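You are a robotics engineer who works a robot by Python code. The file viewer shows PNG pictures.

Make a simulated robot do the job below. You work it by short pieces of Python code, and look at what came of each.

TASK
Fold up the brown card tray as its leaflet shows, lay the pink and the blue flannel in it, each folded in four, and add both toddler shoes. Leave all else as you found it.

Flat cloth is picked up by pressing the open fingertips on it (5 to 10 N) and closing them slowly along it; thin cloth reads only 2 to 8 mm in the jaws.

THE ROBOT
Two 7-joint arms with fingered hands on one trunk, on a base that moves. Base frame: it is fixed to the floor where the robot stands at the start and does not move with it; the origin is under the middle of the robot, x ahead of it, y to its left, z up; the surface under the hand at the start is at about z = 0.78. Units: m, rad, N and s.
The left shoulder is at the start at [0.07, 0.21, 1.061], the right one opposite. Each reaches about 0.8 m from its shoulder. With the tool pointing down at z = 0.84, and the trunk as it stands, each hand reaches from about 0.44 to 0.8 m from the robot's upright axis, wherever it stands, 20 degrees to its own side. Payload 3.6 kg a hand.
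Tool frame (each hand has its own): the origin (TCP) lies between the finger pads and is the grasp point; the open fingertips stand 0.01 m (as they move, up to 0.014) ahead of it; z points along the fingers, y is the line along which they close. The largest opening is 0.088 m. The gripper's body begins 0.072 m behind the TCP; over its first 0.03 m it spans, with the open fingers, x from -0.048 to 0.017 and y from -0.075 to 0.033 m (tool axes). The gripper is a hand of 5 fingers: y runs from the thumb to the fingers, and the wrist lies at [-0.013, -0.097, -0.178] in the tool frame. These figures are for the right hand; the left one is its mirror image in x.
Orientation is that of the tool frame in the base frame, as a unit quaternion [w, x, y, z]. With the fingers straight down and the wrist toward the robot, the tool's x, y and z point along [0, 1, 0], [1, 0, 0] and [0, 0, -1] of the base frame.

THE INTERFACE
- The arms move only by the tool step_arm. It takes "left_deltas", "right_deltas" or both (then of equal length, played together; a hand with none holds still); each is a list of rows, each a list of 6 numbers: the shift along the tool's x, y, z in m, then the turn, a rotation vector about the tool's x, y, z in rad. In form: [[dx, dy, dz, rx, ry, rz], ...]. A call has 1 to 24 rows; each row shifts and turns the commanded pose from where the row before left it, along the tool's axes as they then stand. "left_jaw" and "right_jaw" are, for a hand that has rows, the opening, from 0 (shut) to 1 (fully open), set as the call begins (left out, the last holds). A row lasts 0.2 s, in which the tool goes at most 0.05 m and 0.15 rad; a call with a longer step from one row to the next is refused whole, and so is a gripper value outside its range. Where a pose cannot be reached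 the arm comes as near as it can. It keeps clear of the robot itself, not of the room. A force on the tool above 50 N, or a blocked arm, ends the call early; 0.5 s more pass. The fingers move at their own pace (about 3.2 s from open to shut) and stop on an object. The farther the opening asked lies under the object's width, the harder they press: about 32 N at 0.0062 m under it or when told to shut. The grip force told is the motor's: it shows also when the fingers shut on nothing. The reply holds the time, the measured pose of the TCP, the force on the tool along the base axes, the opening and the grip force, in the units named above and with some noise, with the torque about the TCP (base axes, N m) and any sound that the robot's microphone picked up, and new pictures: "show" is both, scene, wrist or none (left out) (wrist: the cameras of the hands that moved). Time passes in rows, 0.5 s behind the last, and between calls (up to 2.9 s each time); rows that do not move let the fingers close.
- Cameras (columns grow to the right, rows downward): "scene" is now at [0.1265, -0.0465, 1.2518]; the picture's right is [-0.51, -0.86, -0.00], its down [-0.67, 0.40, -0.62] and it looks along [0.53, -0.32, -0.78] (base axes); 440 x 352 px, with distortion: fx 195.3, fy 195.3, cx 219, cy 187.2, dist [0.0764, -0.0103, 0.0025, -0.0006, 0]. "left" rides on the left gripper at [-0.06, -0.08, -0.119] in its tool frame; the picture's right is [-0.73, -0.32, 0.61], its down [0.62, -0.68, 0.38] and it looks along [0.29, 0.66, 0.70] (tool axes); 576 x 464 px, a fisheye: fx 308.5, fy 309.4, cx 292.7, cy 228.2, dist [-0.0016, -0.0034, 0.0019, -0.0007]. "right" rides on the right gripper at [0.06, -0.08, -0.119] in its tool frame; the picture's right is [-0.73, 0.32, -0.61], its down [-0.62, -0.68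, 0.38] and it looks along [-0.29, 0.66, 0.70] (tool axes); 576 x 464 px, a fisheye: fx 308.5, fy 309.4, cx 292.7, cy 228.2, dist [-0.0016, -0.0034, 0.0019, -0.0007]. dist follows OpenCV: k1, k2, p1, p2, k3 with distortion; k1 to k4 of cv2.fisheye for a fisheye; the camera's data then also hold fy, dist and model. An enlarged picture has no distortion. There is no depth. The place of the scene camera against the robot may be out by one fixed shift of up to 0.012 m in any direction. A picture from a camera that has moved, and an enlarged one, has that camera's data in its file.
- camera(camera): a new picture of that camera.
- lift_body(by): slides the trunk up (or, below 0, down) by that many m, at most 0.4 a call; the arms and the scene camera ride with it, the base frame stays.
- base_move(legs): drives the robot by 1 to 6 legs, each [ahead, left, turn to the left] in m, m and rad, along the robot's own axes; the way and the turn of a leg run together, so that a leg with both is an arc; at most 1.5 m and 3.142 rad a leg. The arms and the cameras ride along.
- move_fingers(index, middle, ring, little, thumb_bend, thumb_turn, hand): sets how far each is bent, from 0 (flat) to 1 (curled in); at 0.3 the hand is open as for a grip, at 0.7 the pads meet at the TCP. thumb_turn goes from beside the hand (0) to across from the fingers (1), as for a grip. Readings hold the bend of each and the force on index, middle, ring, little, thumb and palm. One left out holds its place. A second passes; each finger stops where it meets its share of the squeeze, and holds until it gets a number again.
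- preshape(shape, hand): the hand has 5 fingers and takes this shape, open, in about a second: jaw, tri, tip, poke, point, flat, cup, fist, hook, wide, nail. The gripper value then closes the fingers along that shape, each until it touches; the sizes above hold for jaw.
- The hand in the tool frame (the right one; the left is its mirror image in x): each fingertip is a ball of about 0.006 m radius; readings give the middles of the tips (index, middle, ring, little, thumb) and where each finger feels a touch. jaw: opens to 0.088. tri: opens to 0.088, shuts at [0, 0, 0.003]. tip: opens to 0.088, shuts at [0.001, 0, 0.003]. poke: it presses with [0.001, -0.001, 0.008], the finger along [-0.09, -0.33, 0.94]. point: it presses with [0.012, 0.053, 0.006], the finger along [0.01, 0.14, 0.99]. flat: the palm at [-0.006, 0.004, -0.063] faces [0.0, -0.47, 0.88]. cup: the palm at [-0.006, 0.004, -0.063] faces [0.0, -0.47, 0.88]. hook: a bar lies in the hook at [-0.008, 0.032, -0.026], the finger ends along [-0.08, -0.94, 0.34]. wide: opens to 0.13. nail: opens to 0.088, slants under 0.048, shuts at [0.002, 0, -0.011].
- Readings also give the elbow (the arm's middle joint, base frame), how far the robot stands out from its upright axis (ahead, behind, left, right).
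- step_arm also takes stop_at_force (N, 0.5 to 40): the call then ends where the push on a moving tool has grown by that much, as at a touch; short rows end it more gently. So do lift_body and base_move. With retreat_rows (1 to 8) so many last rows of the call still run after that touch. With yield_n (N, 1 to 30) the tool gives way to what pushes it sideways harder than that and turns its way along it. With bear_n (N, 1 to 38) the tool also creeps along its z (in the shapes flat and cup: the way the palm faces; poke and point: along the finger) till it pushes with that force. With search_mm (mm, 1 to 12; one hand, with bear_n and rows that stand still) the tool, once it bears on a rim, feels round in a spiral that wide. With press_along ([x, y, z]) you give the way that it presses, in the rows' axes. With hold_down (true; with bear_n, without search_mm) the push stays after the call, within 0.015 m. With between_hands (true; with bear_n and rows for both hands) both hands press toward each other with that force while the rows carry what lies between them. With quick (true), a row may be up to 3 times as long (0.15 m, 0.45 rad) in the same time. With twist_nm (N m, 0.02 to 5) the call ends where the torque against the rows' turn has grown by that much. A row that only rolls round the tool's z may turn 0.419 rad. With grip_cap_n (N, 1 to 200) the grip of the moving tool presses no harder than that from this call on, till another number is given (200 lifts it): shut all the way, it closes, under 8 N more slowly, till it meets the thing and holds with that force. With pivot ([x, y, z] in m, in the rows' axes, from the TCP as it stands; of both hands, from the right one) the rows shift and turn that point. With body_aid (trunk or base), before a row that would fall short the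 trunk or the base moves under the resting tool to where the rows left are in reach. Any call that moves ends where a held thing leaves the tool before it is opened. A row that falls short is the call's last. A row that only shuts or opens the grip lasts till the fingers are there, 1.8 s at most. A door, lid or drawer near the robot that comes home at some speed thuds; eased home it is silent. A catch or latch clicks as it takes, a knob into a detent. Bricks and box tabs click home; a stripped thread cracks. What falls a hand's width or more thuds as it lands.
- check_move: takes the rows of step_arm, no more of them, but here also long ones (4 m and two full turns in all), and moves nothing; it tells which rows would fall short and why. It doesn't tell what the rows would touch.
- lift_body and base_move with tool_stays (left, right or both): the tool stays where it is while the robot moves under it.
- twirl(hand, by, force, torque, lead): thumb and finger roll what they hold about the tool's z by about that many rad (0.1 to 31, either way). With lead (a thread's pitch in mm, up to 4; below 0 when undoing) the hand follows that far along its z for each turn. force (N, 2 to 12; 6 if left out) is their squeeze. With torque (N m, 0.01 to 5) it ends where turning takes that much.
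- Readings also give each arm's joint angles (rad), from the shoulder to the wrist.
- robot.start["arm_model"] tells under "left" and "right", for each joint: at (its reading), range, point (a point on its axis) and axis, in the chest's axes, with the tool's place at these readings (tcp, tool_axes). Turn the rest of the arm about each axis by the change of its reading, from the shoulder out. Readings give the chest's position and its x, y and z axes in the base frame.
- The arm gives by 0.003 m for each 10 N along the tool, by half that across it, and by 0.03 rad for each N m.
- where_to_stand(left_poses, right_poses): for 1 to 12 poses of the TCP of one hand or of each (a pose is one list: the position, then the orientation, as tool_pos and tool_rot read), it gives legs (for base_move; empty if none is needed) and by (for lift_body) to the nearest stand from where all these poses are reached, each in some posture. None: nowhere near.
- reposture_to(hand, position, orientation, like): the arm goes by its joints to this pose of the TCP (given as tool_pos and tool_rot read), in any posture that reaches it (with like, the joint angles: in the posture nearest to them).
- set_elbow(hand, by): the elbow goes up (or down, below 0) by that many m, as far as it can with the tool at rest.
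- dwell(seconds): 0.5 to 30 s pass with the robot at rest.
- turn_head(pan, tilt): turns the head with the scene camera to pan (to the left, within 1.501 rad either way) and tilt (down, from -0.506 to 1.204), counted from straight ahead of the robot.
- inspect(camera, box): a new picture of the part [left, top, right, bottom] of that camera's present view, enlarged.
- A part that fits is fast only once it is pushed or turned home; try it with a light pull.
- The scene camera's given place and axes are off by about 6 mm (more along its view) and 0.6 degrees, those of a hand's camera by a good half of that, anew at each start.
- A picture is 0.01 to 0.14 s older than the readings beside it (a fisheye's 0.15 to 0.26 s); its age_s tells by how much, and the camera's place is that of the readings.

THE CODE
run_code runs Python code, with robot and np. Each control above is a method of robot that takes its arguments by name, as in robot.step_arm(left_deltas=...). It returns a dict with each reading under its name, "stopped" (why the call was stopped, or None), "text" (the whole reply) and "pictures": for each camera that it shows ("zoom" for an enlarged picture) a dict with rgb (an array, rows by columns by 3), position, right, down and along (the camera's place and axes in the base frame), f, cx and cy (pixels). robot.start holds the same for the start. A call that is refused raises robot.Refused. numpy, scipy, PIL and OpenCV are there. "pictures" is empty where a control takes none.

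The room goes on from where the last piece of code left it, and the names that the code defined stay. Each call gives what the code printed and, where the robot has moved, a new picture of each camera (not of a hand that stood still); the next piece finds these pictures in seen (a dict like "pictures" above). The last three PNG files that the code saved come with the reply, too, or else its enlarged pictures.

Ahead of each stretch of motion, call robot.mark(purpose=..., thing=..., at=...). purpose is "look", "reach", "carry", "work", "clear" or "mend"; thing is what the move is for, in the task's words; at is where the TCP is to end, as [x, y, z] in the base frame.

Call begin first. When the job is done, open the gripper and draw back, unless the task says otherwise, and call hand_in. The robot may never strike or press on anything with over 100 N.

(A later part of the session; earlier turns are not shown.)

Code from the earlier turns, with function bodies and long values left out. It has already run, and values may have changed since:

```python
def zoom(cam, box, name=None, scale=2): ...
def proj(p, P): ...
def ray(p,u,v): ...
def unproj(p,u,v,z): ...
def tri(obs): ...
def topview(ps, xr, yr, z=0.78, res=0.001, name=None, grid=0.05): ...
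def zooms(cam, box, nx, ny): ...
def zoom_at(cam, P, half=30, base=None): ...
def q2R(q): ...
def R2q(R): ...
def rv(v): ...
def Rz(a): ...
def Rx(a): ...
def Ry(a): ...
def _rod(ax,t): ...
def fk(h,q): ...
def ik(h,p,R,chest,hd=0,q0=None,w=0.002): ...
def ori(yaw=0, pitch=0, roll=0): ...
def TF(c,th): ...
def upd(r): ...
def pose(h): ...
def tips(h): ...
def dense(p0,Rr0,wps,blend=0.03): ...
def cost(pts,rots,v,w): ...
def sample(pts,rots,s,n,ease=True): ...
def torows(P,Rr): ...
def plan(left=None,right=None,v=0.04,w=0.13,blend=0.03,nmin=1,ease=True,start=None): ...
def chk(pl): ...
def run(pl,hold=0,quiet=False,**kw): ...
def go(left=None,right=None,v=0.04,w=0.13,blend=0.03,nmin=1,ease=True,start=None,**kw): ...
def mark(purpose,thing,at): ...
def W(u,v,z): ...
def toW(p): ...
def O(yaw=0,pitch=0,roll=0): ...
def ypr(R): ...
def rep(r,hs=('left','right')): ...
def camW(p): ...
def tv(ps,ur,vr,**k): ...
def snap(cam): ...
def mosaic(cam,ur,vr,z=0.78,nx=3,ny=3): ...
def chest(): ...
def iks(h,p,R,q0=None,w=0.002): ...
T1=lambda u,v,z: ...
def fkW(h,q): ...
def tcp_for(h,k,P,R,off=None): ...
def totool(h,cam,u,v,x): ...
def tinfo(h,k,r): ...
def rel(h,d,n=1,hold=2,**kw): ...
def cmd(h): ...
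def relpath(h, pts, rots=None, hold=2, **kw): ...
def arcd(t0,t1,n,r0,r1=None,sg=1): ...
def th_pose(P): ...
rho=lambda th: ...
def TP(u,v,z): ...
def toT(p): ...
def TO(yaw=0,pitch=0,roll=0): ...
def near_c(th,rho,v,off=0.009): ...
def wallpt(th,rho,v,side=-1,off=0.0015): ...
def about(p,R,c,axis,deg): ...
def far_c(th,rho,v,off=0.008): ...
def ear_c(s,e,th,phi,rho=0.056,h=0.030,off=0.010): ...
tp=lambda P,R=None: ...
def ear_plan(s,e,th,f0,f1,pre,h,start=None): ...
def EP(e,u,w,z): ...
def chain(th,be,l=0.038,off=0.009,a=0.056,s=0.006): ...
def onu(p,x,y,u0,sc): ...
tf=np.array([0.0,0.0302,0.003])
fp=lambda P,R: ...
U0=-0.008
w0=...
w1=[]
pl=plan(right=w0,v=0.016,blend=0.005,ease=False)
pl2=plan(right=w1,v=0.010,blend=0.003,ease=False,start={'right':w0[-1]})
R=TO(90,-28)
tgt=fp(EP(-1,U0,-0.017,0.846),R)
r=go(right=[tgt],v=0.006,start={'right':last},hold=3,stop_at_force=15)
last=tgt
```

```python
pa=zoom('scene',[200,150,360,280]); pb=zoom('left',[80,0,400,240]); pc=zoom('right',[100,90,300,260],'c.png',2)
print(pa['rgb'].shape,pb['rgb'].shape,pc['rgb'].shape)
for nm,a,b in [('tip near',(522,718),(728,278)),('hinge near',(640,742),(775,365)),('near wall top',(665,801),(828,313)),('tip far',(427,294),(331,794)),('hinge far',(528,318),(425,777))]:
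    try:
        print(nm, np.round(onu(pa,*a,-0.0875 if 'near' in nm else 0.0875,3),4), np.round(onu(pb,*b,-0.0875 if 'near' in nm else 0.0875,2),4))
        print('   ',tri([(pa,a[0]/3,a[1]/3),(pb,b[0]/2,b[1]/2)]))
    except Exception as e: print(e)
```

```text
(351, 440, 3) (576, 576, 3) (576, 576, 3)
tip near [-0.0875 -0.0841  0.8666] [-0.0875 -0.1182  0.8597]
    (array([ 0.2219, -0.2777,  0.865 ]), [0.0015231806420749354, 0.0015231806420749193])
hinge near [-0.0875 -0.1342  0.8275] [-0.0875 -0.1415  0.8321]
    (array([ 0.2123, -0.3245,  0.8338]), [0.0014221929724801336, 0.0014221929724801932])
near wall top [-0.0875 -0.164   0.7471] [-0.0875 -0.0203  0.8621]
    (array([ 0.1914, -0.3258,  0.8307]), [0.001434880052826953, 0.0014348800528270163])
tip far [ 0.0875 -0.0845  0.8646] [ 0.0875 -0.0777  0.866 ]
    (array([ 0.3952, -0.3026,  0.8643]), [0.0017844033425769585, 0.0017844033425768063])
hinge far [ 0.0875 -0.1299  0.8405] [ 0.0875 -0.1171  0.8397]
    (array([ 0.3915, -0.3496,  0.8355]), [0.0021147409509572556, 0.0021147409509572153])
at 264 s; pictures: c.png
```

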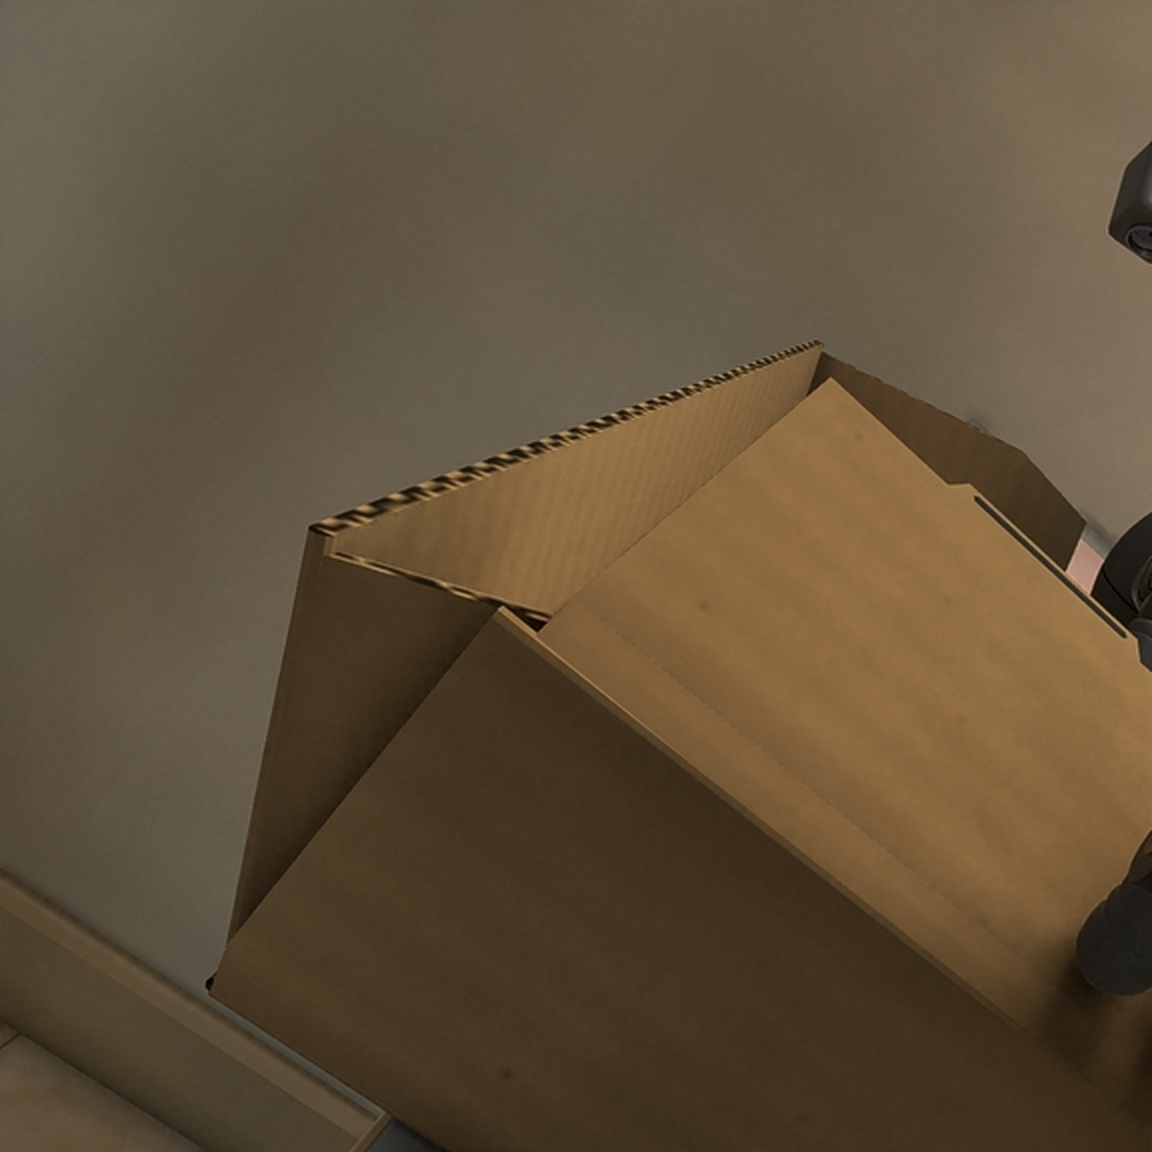

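```python
def T3(*obs):
    X,e=tri(list(obs)); return np.round(toT(X),4),np.round(np.array(e)*1000,1)
print('tip near',T3((pa,522/3,718/3),(pb,728/2,278/2),(pc,830/2,379/2)))
print('hinge near (inner)',T3((pa,640/3,742/3),(pb,775/2,365/2),(pc,540/2,628/2)))
print('outer top near',T3((pa,648/3,756/3),(pc,500/2,608/2)))
print('near wall top',T3((pa,665/3,801/3),(pb,828/2,313/2),(pc,312/2,527/2)))
print('near wall bottom',T3((pb,868/2,500/2),(pc,228/2,945/2)))
print('outer bottom', np.round(toT(unproj(pc,211/2,993/2,0.780)),4))
print('tip far',T3((pa,427/3,294/3),(pb,331/2,794/2)),'hinge far',T3((pa,528/3,318/3),(pb,425/2,777/2)),'far wall top',T3((pa,528/3,284/3),(pb,408/2,812/2)))
```

```text
tip near (array([-0.0846, -0.0838,  0.8665]), array([2.8, 1.1, 2.5]))
hinge near (inner) (array([-0.0874, -0.131 ,  0.8355]), array([2.6, 1.1, 2.1]))
outer top near (array([-0.0924, -0.1326,  0.8358]), array([2.8, 2.8]))
near wall top (array([-0.1081, -0.1359,  0.8317]), array([2.1, 1.1, 1.1]))
near wall bottom (array([-0.089 , -0.1358,  0.7847]), array([1.4, 1.4]))
outer bottom [-0.0884 -0.1379  0.78  ]
tip far (array([ 0.0896, -0.084 ,  0.8643]), array([1.8, 1.8])) hinge far (array([ 0.093 , -0.131 ,  0.8355]), array([2.1, 2.1])) far wall top (array([ 0.1131, -0.1362,  0.8309]), array([2.3, 2.3]))
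at 264 s; pictures: none, as the robot has not moved
```

```python
def earfit(p,pts,root,top,sc=2,side=-1,e=-1):
    root=np.array(root); ax=np.array(top)-root; ax/=np.linalg.norm(ax)
    out=np.array([0,e,0.]); nin=np.cross(ax,out); 
    if nin[0]*side>0: nin=-nin
    o=toT(p['position'])
    for ph in (90,95,100,105,110,115,120,125,130):
        d=np.cos(np.radians(ph))*out+np.sin(np.radians(ph))*nin; n=np.cross(ax,d); res=[]
        for x,y in pts:
            r_=toT(p['position']+ray(p,x/sc,y/sc))-o; X=o+r_*((root-o)@n)/(r_@n)
            res.append('l%.3f h%.3f (v%.3f z%.3f)'%((X-root)@d,(X-root)@ax,X[1],X[2]))
        print(ph,' | '.join(res))
print('now'); earfit(pb,[(680,452),(637,540),(683,630),(700,636)],[-0.089,-0.1358,0.7847],[-0.1075,-0.1359,0.8317])
print('before'); earfit(pb,[(697,455),(660,540),(703,635),(718,640)],[-0.089,-0.1358,0.7847],[-0.1075,-0.1359,0.8317])
print('far now'); earfit(pb,[(455,720),(512,683),(597,715),(605,735)],[0.094,-0.136,0.7847],[0.1125,-0.136,0.8317],side=1)
```

```text
now
90 l0.056 h0.036 (v-0.136 z0.838) | l0.080 h0.019 (v-0.136 z0.832) | l0.079 h-0.013 (v-0.136 z0.801) | l0.074 h-0.018 (v-0.136 z0.795)
95 l0.057 h0.037 (v-0.131 z0.839) | l0.080 h0.021 (v-0.129 z0.833) | l0.079 h-0.011 (v-0.129 z0.803) | l0.074 h-0.015 (v-0.129 z0.798)
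100 l0.058 h0.038 (v-0.126 z0.841) | l0.081 h0.023 (v-0.122 z0.835) | l0.080 h-0.008 (v-0.122 z0.806) | l0.075 h-0.013 (v-0.123 z0.800)
105 l0.059 h0.039 (v-0.121 z0.842) | l0.082 h0.025 (v-0.115 z0.837) | l0.081 h-0.005 (v-0.115 z0.809) | l0.076 h-0.010 (v-0.116 z0.803)
110 l0.061 h0.040 (v-0.115 z0.843) | l0.084 h0.027 (v-0.107 z0.839) | l0.083 h-0.002 (v-0.107 z0.811) | l0.078 h-0.007 (v-0.109 z0.806)
115 l0.064 h0.042 (v-0.109 z0.845) | l0.087 h0.030 (v-0.099 z0.841) | l0.086 h0.001 (v-0.100 z0.814) | l0.081 h-0.004 (v-0.101 z0.808)
120 l0.067 h0.043 (v-0.102 z0.846) | l0.091 h0.032 (v-0.090 z0.844) | l0.090 h0.005 (v-0.091 z0.818) | l0.085 h-0.000 (v-0.093 z0.812)
125 l0.071 h0.045 (v-0.095 z0.848) | l0.096 h0.035 (v-0.081 z0.846) | l0.095 h0.009 (v-0.082 z0.821) | l0.090 h0.004 (v-0.084 z0.815)
130 l0.077 h0.047 (v-0.086 z0.850) | l0.102 h0.038 (v-0.070 z0.849) | l0.101 h0.013 (v-0.071 z0.825) | l0.096 h0.008 (v-0.074 z0.819)
before
90 l0.051 h0.033 (v-0.136 z0.834) | l0.073 h0.016 (v-0.136 z0.826) | l0.073 h-0.018 (v-0.136 z0.794) | l0.068 h-0.022 (v-0.136 z0.789)
95 l0.052 h0.034 (v-0.131 z0.835) | l0.073 h0.018 (v-0.129 z0.828) | l0.073 h-0.015 (v-0.129 z0.797) | l0.069 h-0.020 (v-0.130 z0.792)
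100 l0.053 h0.035 (v-0.127 z0.836) | l0.074 h0.020 (v-0.123 z0.830) | l0.074 h-0.013 (v-0.123 z0.799) | l0.069 h-0.017 (v-0.124 z0.794)
105 l0.054 h0.036 (v-0.122 z0.838) | l0.076 h0.022 (v-0.116 z0.832) | l0.075 h-0.010 (v-0.116 z0.802) | l0.071 h-0.014 (v-0.117 z0.797)
110 l0.056 h0.038 (v-0.117 z0.839) | l0.078 h0.024 (v-0.109 z0.834) | l0.077 h-0.007 (v-0.109 z0.805) | l0.073 h-0.011 (v-0.111 z0.799)
115 l0.059 h0.039 (v-0.111 z0.840) | l0.080 h0.026 (v-0.102 z0.836) | l0.080 h-0.004 (v-0.102 z0.808) | l0.076 h-0.008 (v-0.104 z0.802)
120 l0.062 h0.040 (v-0.105 z0.842) | l0.084 h0.029 (v-0.094 z0.838) | l0.084 h-0.000 (v-0.094 z0.811) | l0.079 h-0.005 (v-0.096 z0.806)
125 l0.066 h0.042 (v-0.098 z0.844) | l0.089 h0.031 (v-0.085 z0.841) | l0.089 h0.003 (v-0.085 z0.814) | l0.084 h-0.001 (v-0.088 z0.809)
130 l0.072 h0.044 (v-0.090 z0.846) | l0.095 h0.034 (v-0.075 z0.844) | l0.095 h0.008 (v-0.075 z0.818) | l0.090 h0.003 (v-0.078 z0.813)
far now
90 l0.042 h0.042 (v-0.136 z0.839) | l0.062 h0.027 (v-0.136 z0.833) | l0.061 h-0.004 (v-0.136 z0.803) | l0.055 h-0.010 (v-0.136 z0.796)
95 l0.044 h0.043 (v-0.132 z0.840) | l0.065 h0.028 (v-0.130 z0.834) | l0.064 h-0.003 (v-0.130 z0.805) | l0.057 h-0.008 (v-0.131 z0.798)
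100 l0.046 h0.043 (v-0.128 z0.841) | l0.069 h0.028 (v-0.124 z0.836) | l0.068 h-0.002 (v-0.124 z0.807) | l0.060 h-0.007 (v-0.126 z0.800)
105 l0.050 h0.043 (v-0.123 z0.842) | l0.073 h0.029 (v-0.117 z0.838) | l0.072 h-0.000 (v-0.117 z0.810) | l0.065 h-0.006 (v-0.119 z0.802)
110 l0.054 h0.043 (v-0.117 z0.844) | l0.079 h0.030 (v-0.109 z0.840) | l0.078 h0.001 (v-0.109 z0.813) | l0.070 h-0.004 (v-0.112 z0.805)
115 l0.060 h0.044 (v-0.111 z0.845) | l0.086 h0.031 (v-0.099 z0.842) | l0.085 h0.004 (v-0.100 z0.816) | l0.077 h-0.002 (v-0.104 z0.808)
120 l0.068 h0.044 (v-0.102 z0.847) | l0.096 h0.032 (v-0.088 z0.845) | l0.095 h0.006 (v-0.088 z0.820) | l0.086 h0.001 (v-0.093 z0.813)
125 l0.079 h0.045 (v-0.091 z0.850) | l0.110 h0.034 (v-0.073 z0.849) | l0.108 h0.009 (v-0.074 z0.826) | l0.099 h0.004 (v-0.079 z0.818)
130 l0.095 h0.046 (v-0.075 z0.854) | l0.129 h0.036 (v-0.053 z0.854) | l0.127 h0.013 (v-0.054 z0.833) | l0.117 h0.008 (v-0.061 z0.825)
at 264 s; pictures: none, as the robot has not moved
```

```python
def fv(v,z,pitch,u=None,e=-1):
    R=TO(90,pitch); return fp(TP(U0 if u is None else u,v,z),R)
U0=-0.008
wp=[fv(-0.1065,0.8635,-28),fv(-0.1025,0.8635,-28),fv(-0.1015,0.852,-25),fv(-0.103,0.842,-22),fv(-0.1045,0.836,-19)]
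mark('work','brown card tray',wp[-1][0])
r=go(right=wp,v=0.005,blend=0.004,start={'right':last},hold=2,stop_at_force=18)
last=wp[-1]
print(np.round([toT(t) for t in tips('right')],4)); print(np.round(toW(r['right_mean force']),2) if 'right_mean force' in r else None)
zoom('scene',[200,150,360,280],'a.png',3)
pb=zoom('left',[80,0,400,240],'b.png')
```

```text
t 267.5 stopped: stopped in row 13 (right hand): the force on the tool changed by as much as was asked; the commanded pose now lies on the row's line, as far along as the tool got
  right W [ 0.3652 -0.2539  0.8405] ypr [96.2, -21.7, -0.4] F [-1.7  1.2  6.3] w 0.0478 g 0.0 ff [0.0, 5.8, 0.0, 0.0, 0.0, 0.1]
  >> right joints allow a turn about the tool's z of: [0.698, -2.269] | stopped in row 13 (right hand): the force on the tool changed by as much as was asked; the commanded pose now lies on the row's line, as far along as the tool got
[[-0.0123 -0.1059  0.8475]
 [ 0.0017 -0.1007  0.8491]
 [ 0.0144 -0.1047  0.8516]
 [ 0.0284 -0.1056  0.8623]
 [-0.0078 -0.1598  0.8255]]
[-3.63 -2.68 20.7 ]
at 268 s; pictures: scene, right, a.png, b.png
```

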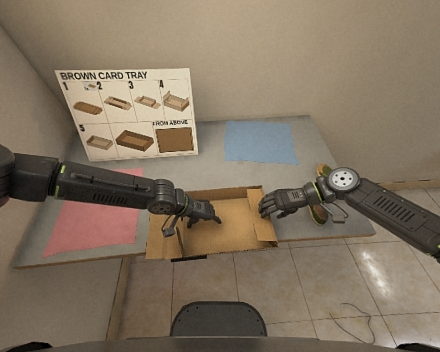

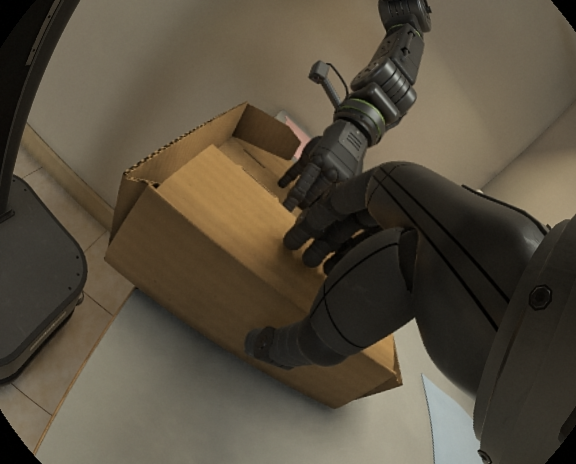

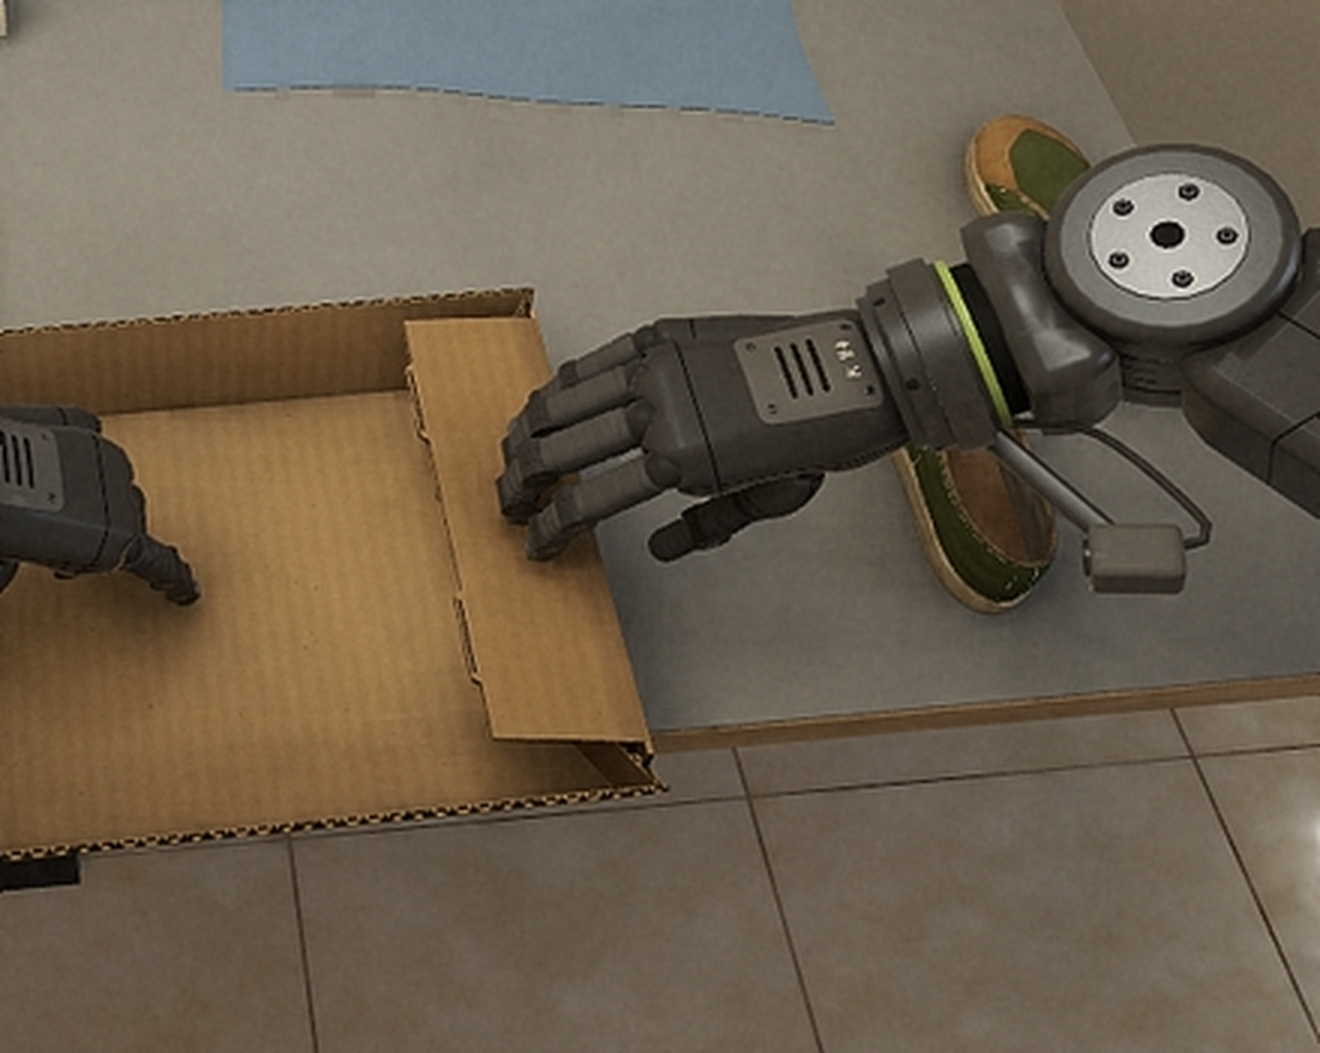

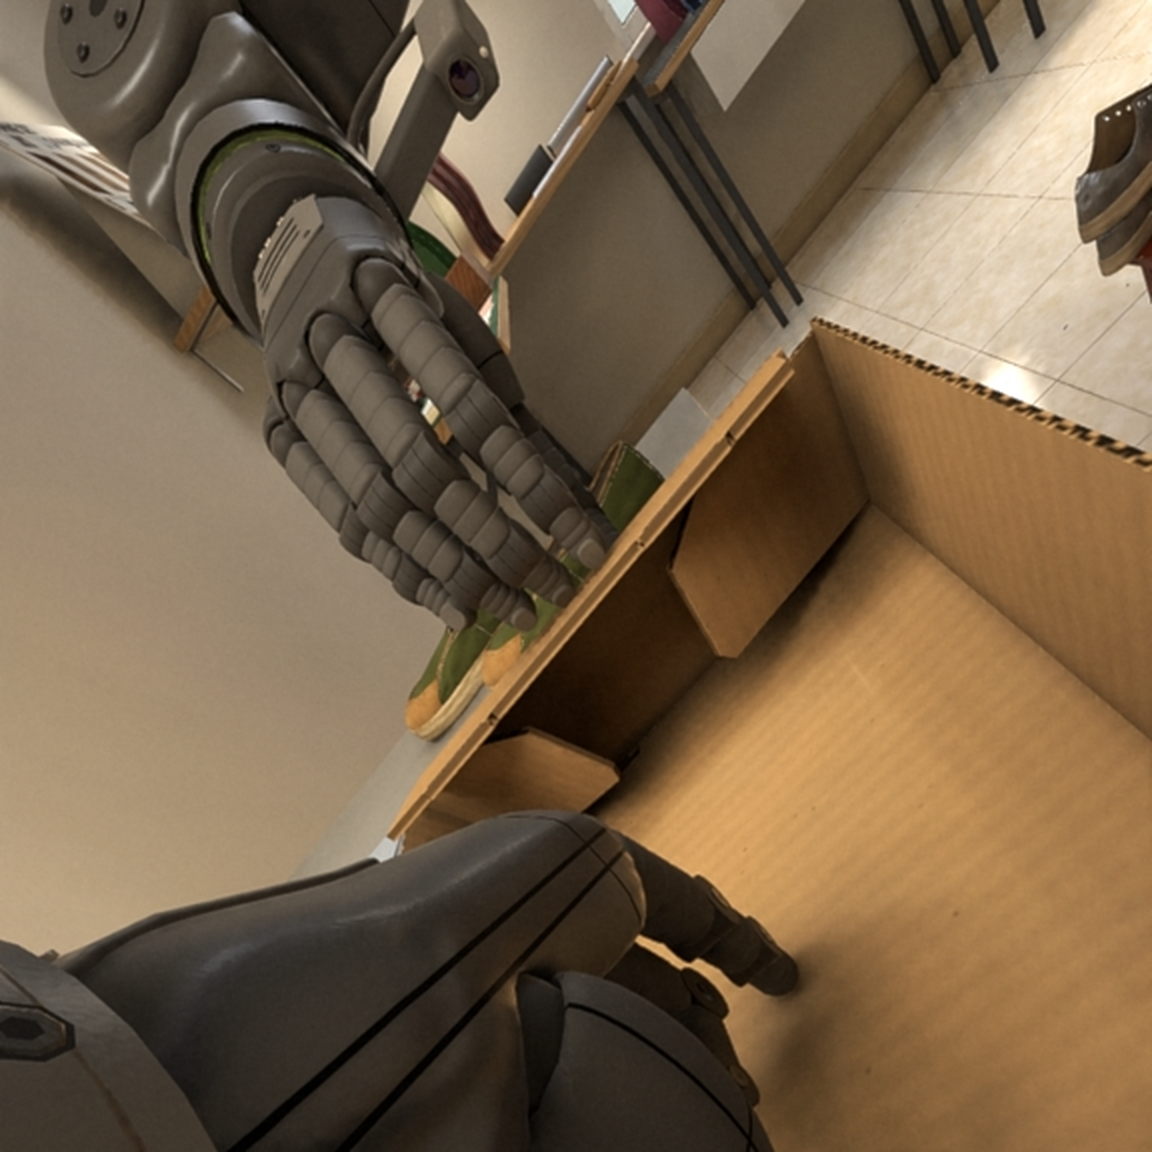

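```python
p,R=pose('right')
dn=(TP(0,-0.27,0)-TP(0,0,1)); dn/=np.linalg.norm(dn)
mark('work','brown card tray',p+0.012*dn)
r=run({'right':[[0.]*6]*10},bear_n=24,press_along=[float(x) for x in R.T@dn],hold_down=True)
print(np.round([toT(t) for t in tips('right')],4)); print(np.round(toW(r['right_mean force']),2) if 'right_mean force' in r else None)
pa=zoom('scene',[200,150,360,280],'a.png',3)
pb=zoom('left',[80,0,400,240],'b.png')
rep(r,('left',))
```

```text
t 270.9 stopped: None
  right W [ 0.366  -0.2562  0.8366] ypr [96.3, -22.9, -0.7] F [-0.9  0.4 25.2] w 0.0502 g 0.1 ff [4.5, 19.9, 0.0, 0.1, 0.0, 0.0]
  >> right joints allow a turn about the tool's z of: [0.698, -2.094]
[[-0.0124 -0.1056  0.8457]
 [ 0.0017 -0.1036  0.8466]
 [ 0.015  -0.1074  0.8483]
 [ 0.0289 -0.1086  0.8591]
 [-0.0072 -0.1619  0.821 ]]
[-1.03 -0.34 19.18]
t 270.9 stopped: None
  left W [ 0.3577 -0.0505  0.7888] ypr [-81.0, -0.6, 0.4] F [ 3.2 -0.9 19.5] w 0.0733 g 0.0 ff [8.4, 0.0, 0.1, 0.1, 11.1, 0.0]
  >> right joints allow a turn about the tool's z of: [0.698, -2.094]
at 272 s; pictures: scene, right, a.png, b.png
```

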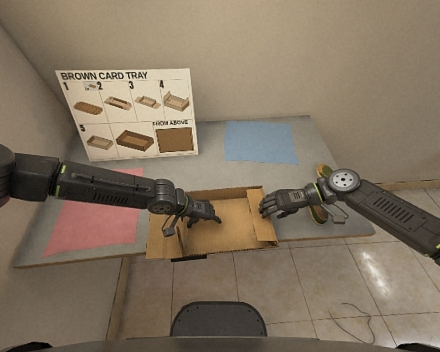

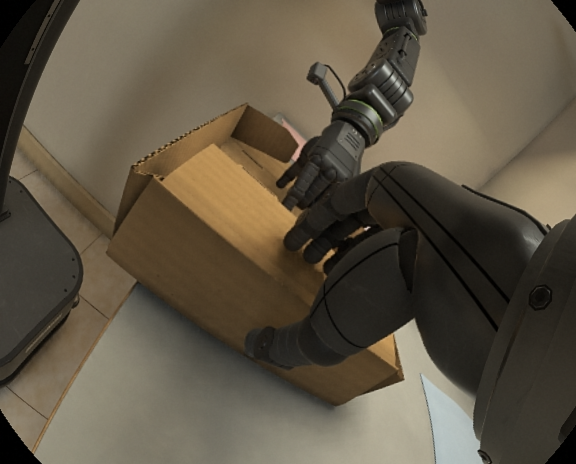

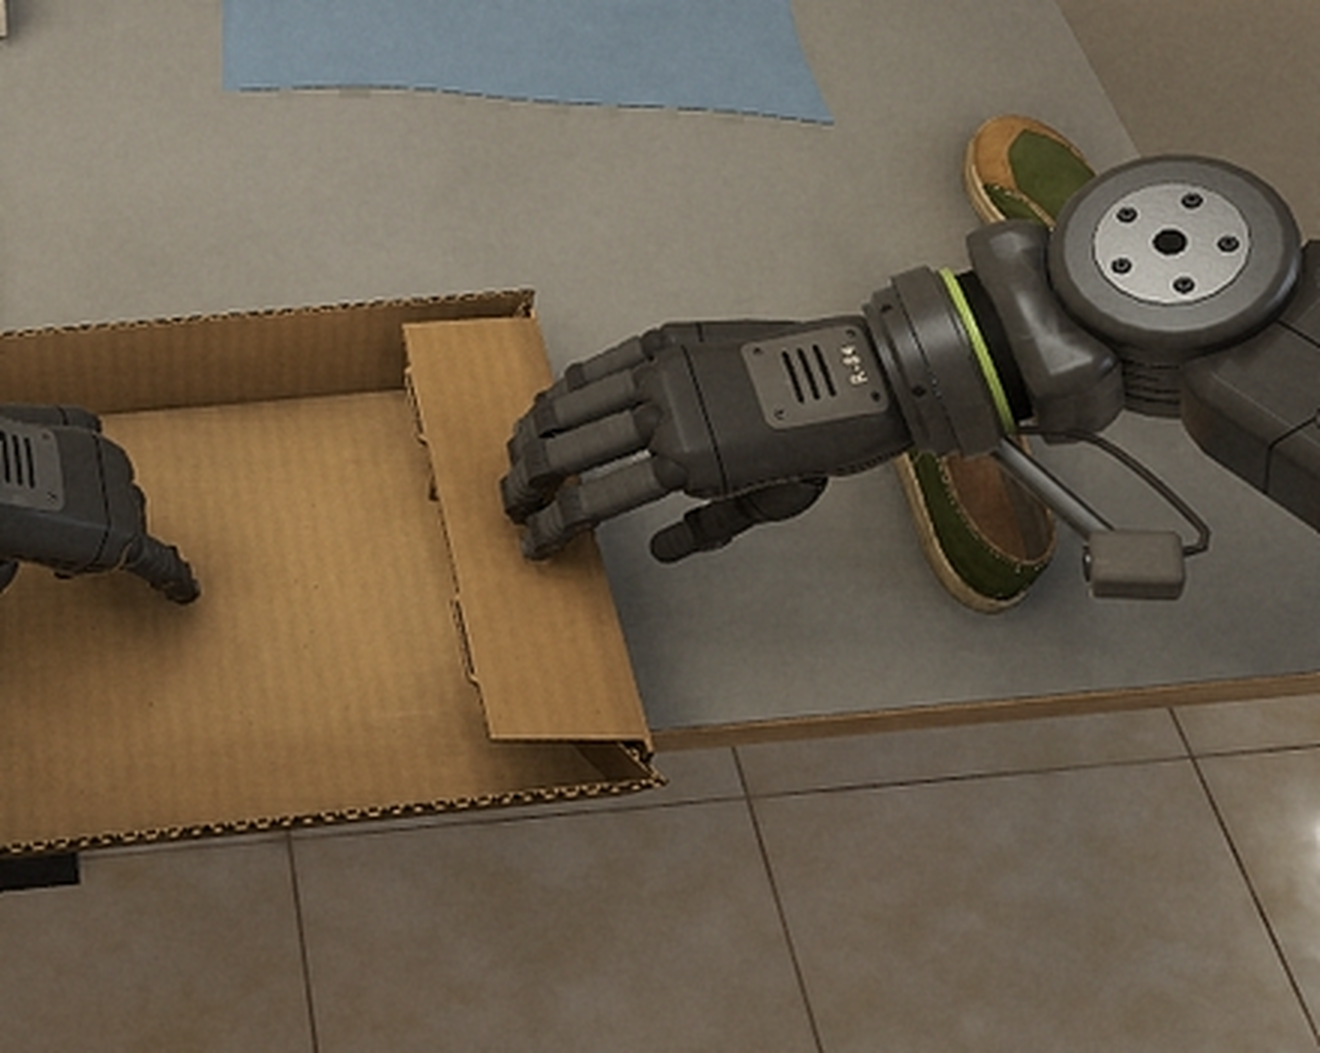

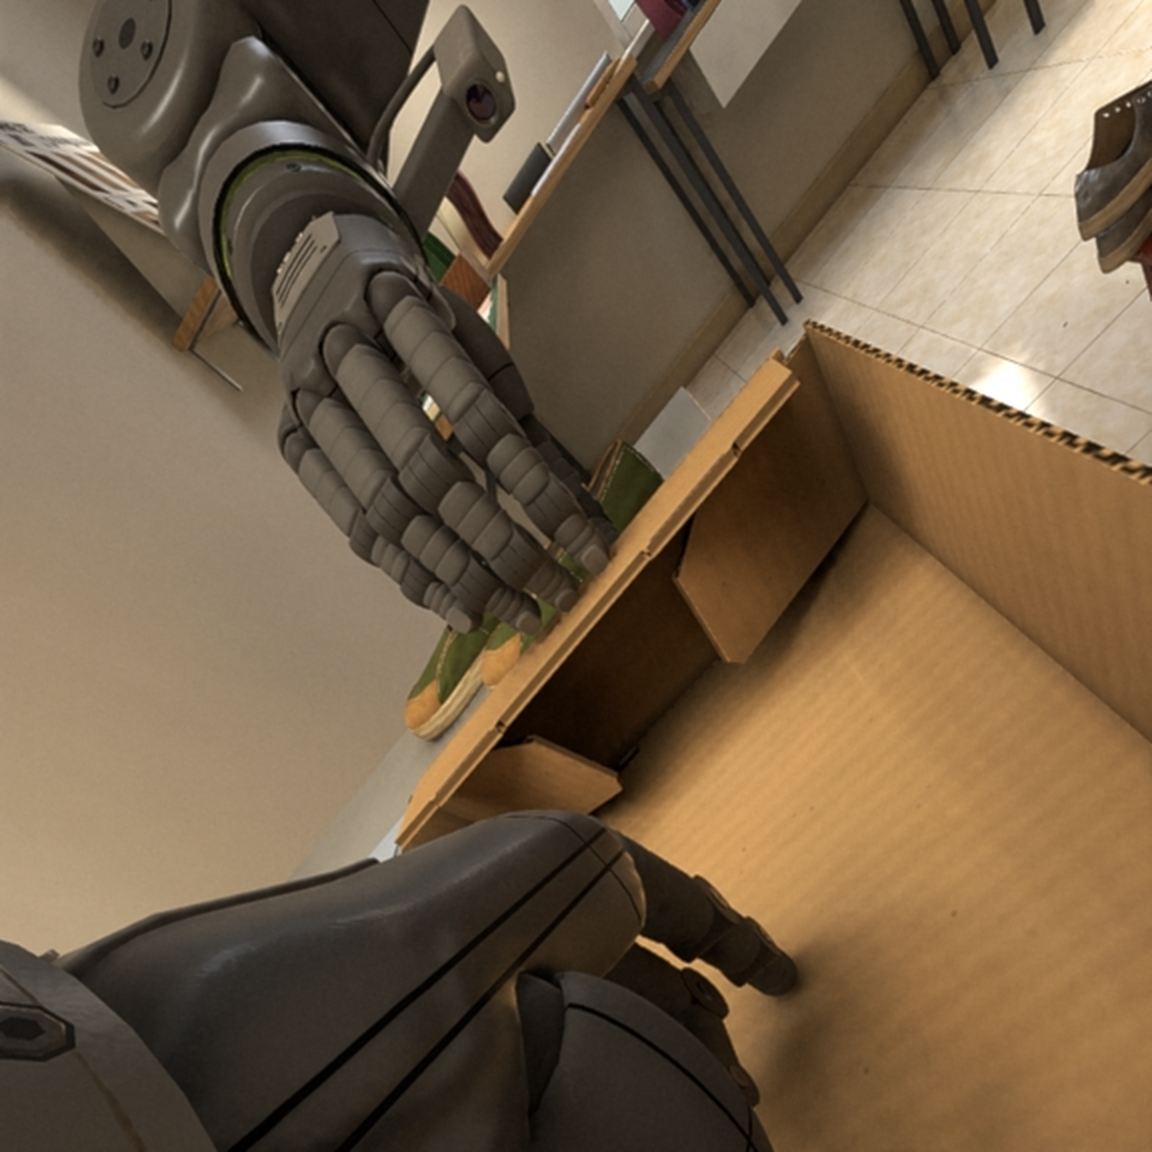

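```python
p,R=pose('right')
dv=(TP(0,-1,0)-TP(0,0,0))
mark('work','brown card tray',p+0.016*dv)
row=[float(x) for x in R.T@dv*0.002]+[0,0,0]
r=run({'right':[row]*8},hold=3,bear_n=22,press_along=[float(x) for x in R.T@np.array([0,0,-1.])],hold_down=True)
print(np.round([toT(t) for t in tips('right')],4)); print(np.round(toW(r['right_mean force']),2) if 'right_mean force' in r else None)
pa=zoom('scene',[200,150,360,280],'a.png',3)
pb=zoom('left',[80,0,400,240],'b.png')
rep(r,('left',))
```

```text
t 274.8 stopped: None
  right W [ 0.3677 -0.2692  0.828 ] ypr [96.4, -22.7, -0.6] F [-3.5  9.8 21.6] w 0.0526 g 0.1 ff [4.6, 18.1, 0.0, 0.0, 0.0, 0.0]
  >> right joints allow a turn about the tool's z of: [0.873, -2.094]
[[-0.0114 -0.117   0.8377]
 [ 0.0015 -0.1145  0.8385]
 [ 0.0153 -0.1204  0.8396]
 [ 0.0292 -0.1215  0.8503]
 [-0.0068 -0.1751  0.8126]]
[-2.48  8.69 19.53]
t 274.8 stopped: None
  left W [ 0.3578 -0.0496  0.7889] ypr [-80.8, -0.4, 0.2] F [ 3.1 -1.9 19.2] w 0.075 g 0.1 ff [7.4, 0.0, 0.0, 0.0, 12.2, 0.0]
  >> right joints allow a turn about the tool's z of: [0.873, -2.094]
at 276 s; pictures: scene, right, a.png, b.png
```

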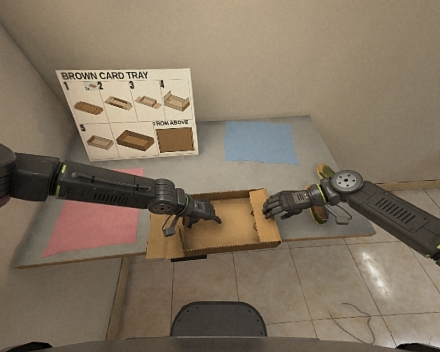

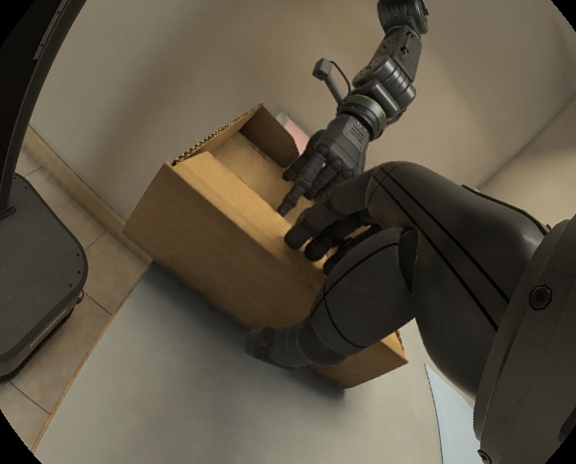

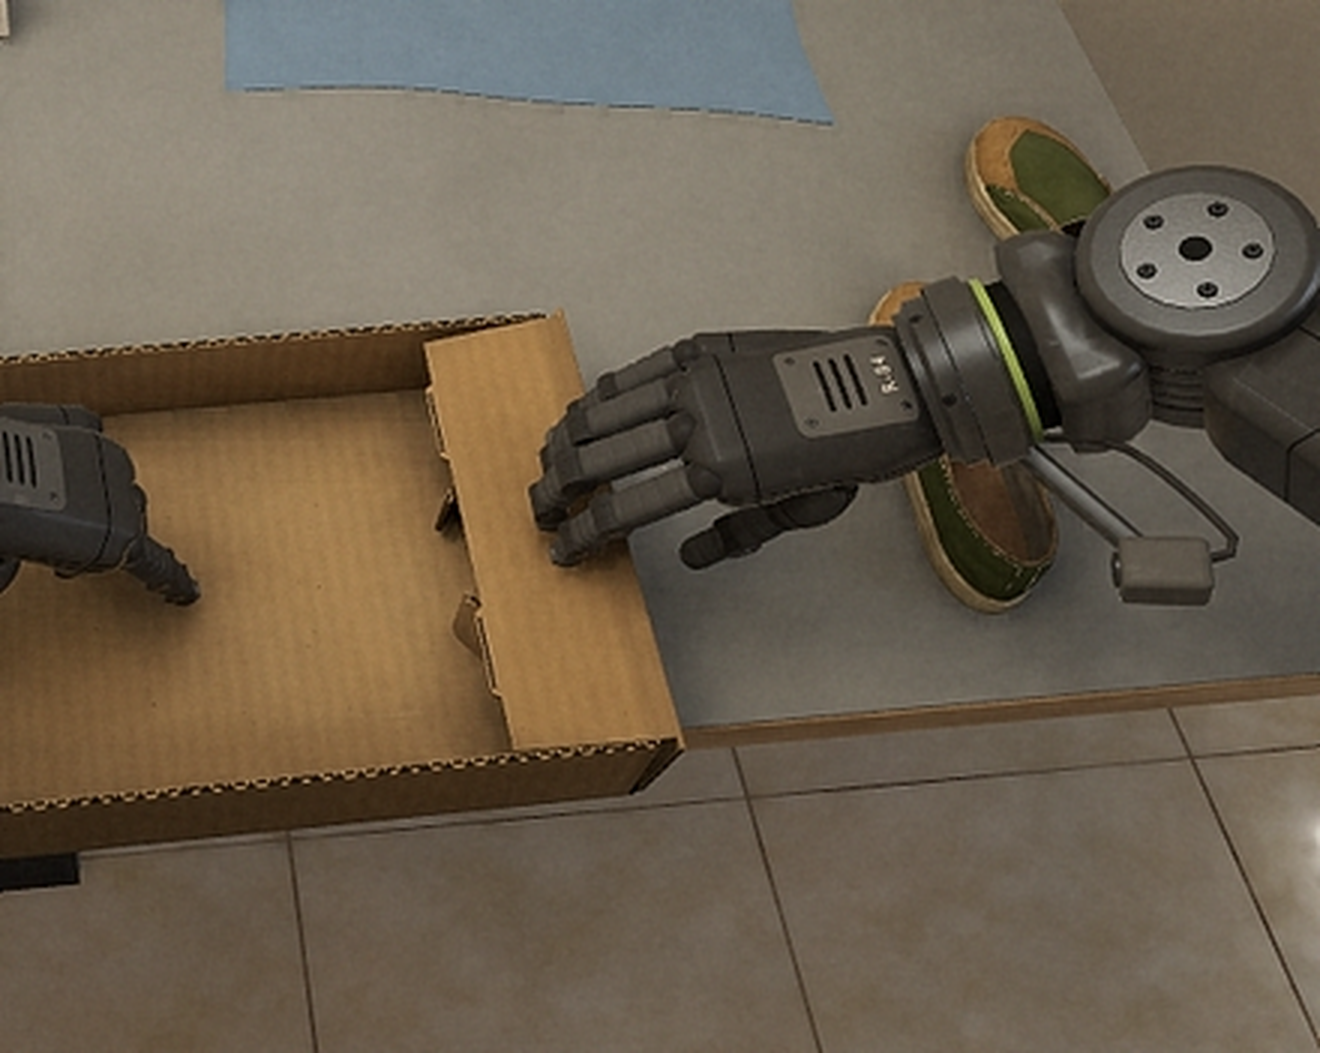

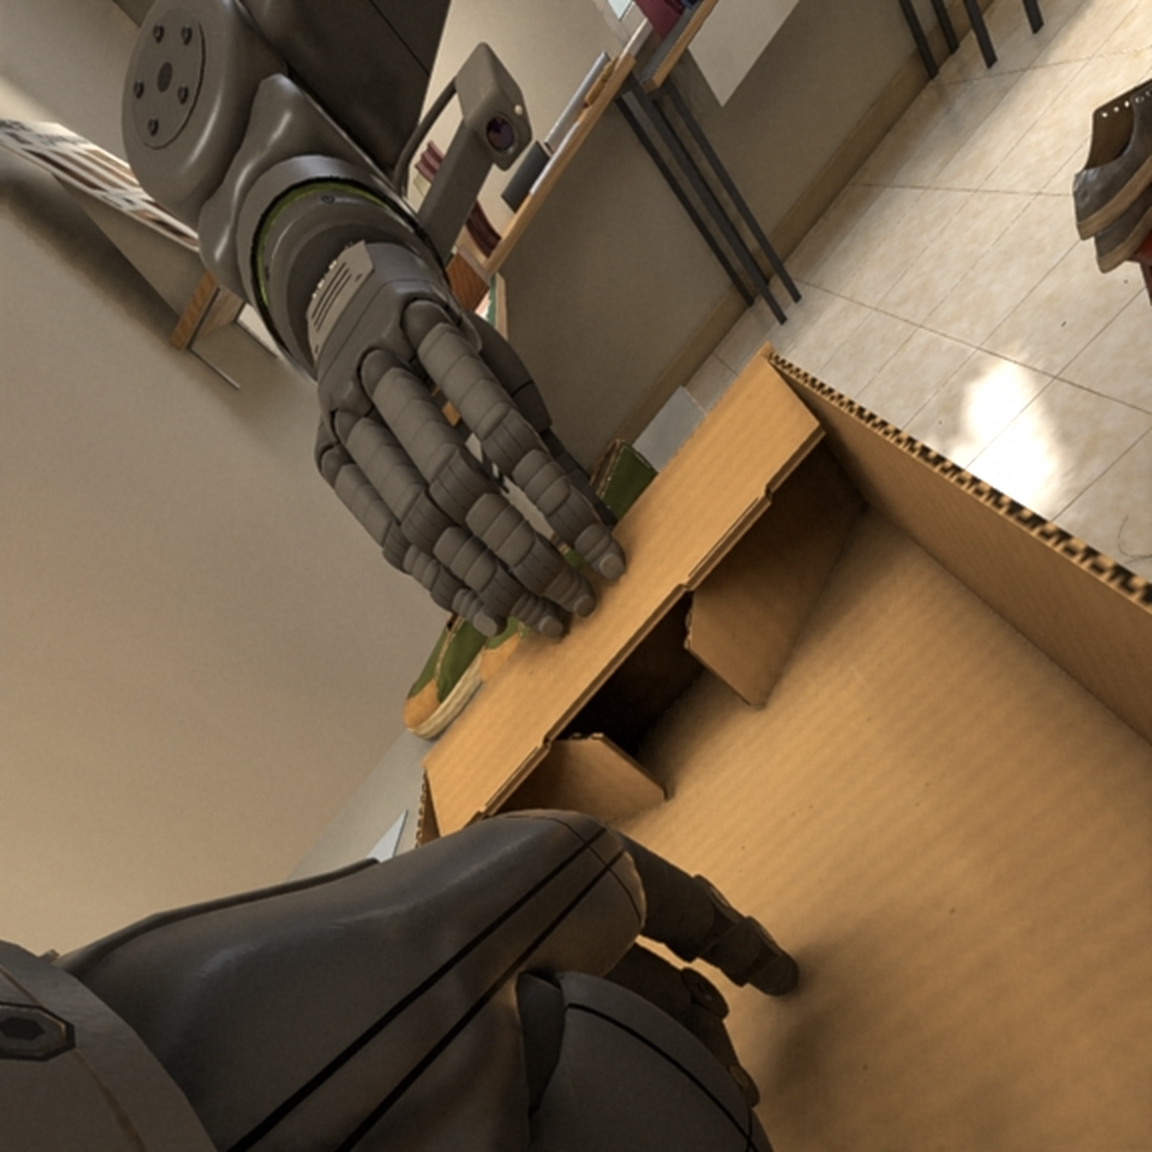

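```python
p,R=pose('right'); pc_,_=cmd('right')
print(toT(p),toT(pc_))
tgt=(p+np.array([0,0,0.0045])+0.001*dv,R)
mark('work','brown card tray',tgt[0])
r=go(right=[tgt],v=0.003,start={'right':(pc_,R)},hold=4,right_jaw=0.55)
print(np.round([toT(t) for t in tips('right')],4)); print(np.round(toW(r['right_mean force']),2) if 'right_mean force' in r else None)
pa=zoom('scene',[200,150,360,280],'a.png',3)
pb=zoom('left',[80,0,400,240],'b.png')
```

```text
[-0.0068 -0.1475  0.828 ] [-0.0079 -0.1529  0.8183]
t 280.1 stopped: None
  right W [ 0.368  -0.269   0.8352] ypr [96.1, -21.4, -0.3] F [-2.  -1.2  2.8] w 0.0487 g 0.0 ff [0.0, 2.8, 0.0, 0.1, 0.1, 0.1]
  >> right joints allow a turn about the tool's z of: [0.698, -2.094]
[[-0.0116 -0.1188  0.8415]
 [ 0.0023 -0.1165  0.8423]
 [ 0.0158 -0.1201  0.8461]
 [ 0.0297 -0.1209  0.8567]
 [-0.006  -0.1741  0.8213]]
[-1.25 -0.54  4.78]
at 281 s; pictures: scene, right, a.png, b.png
```

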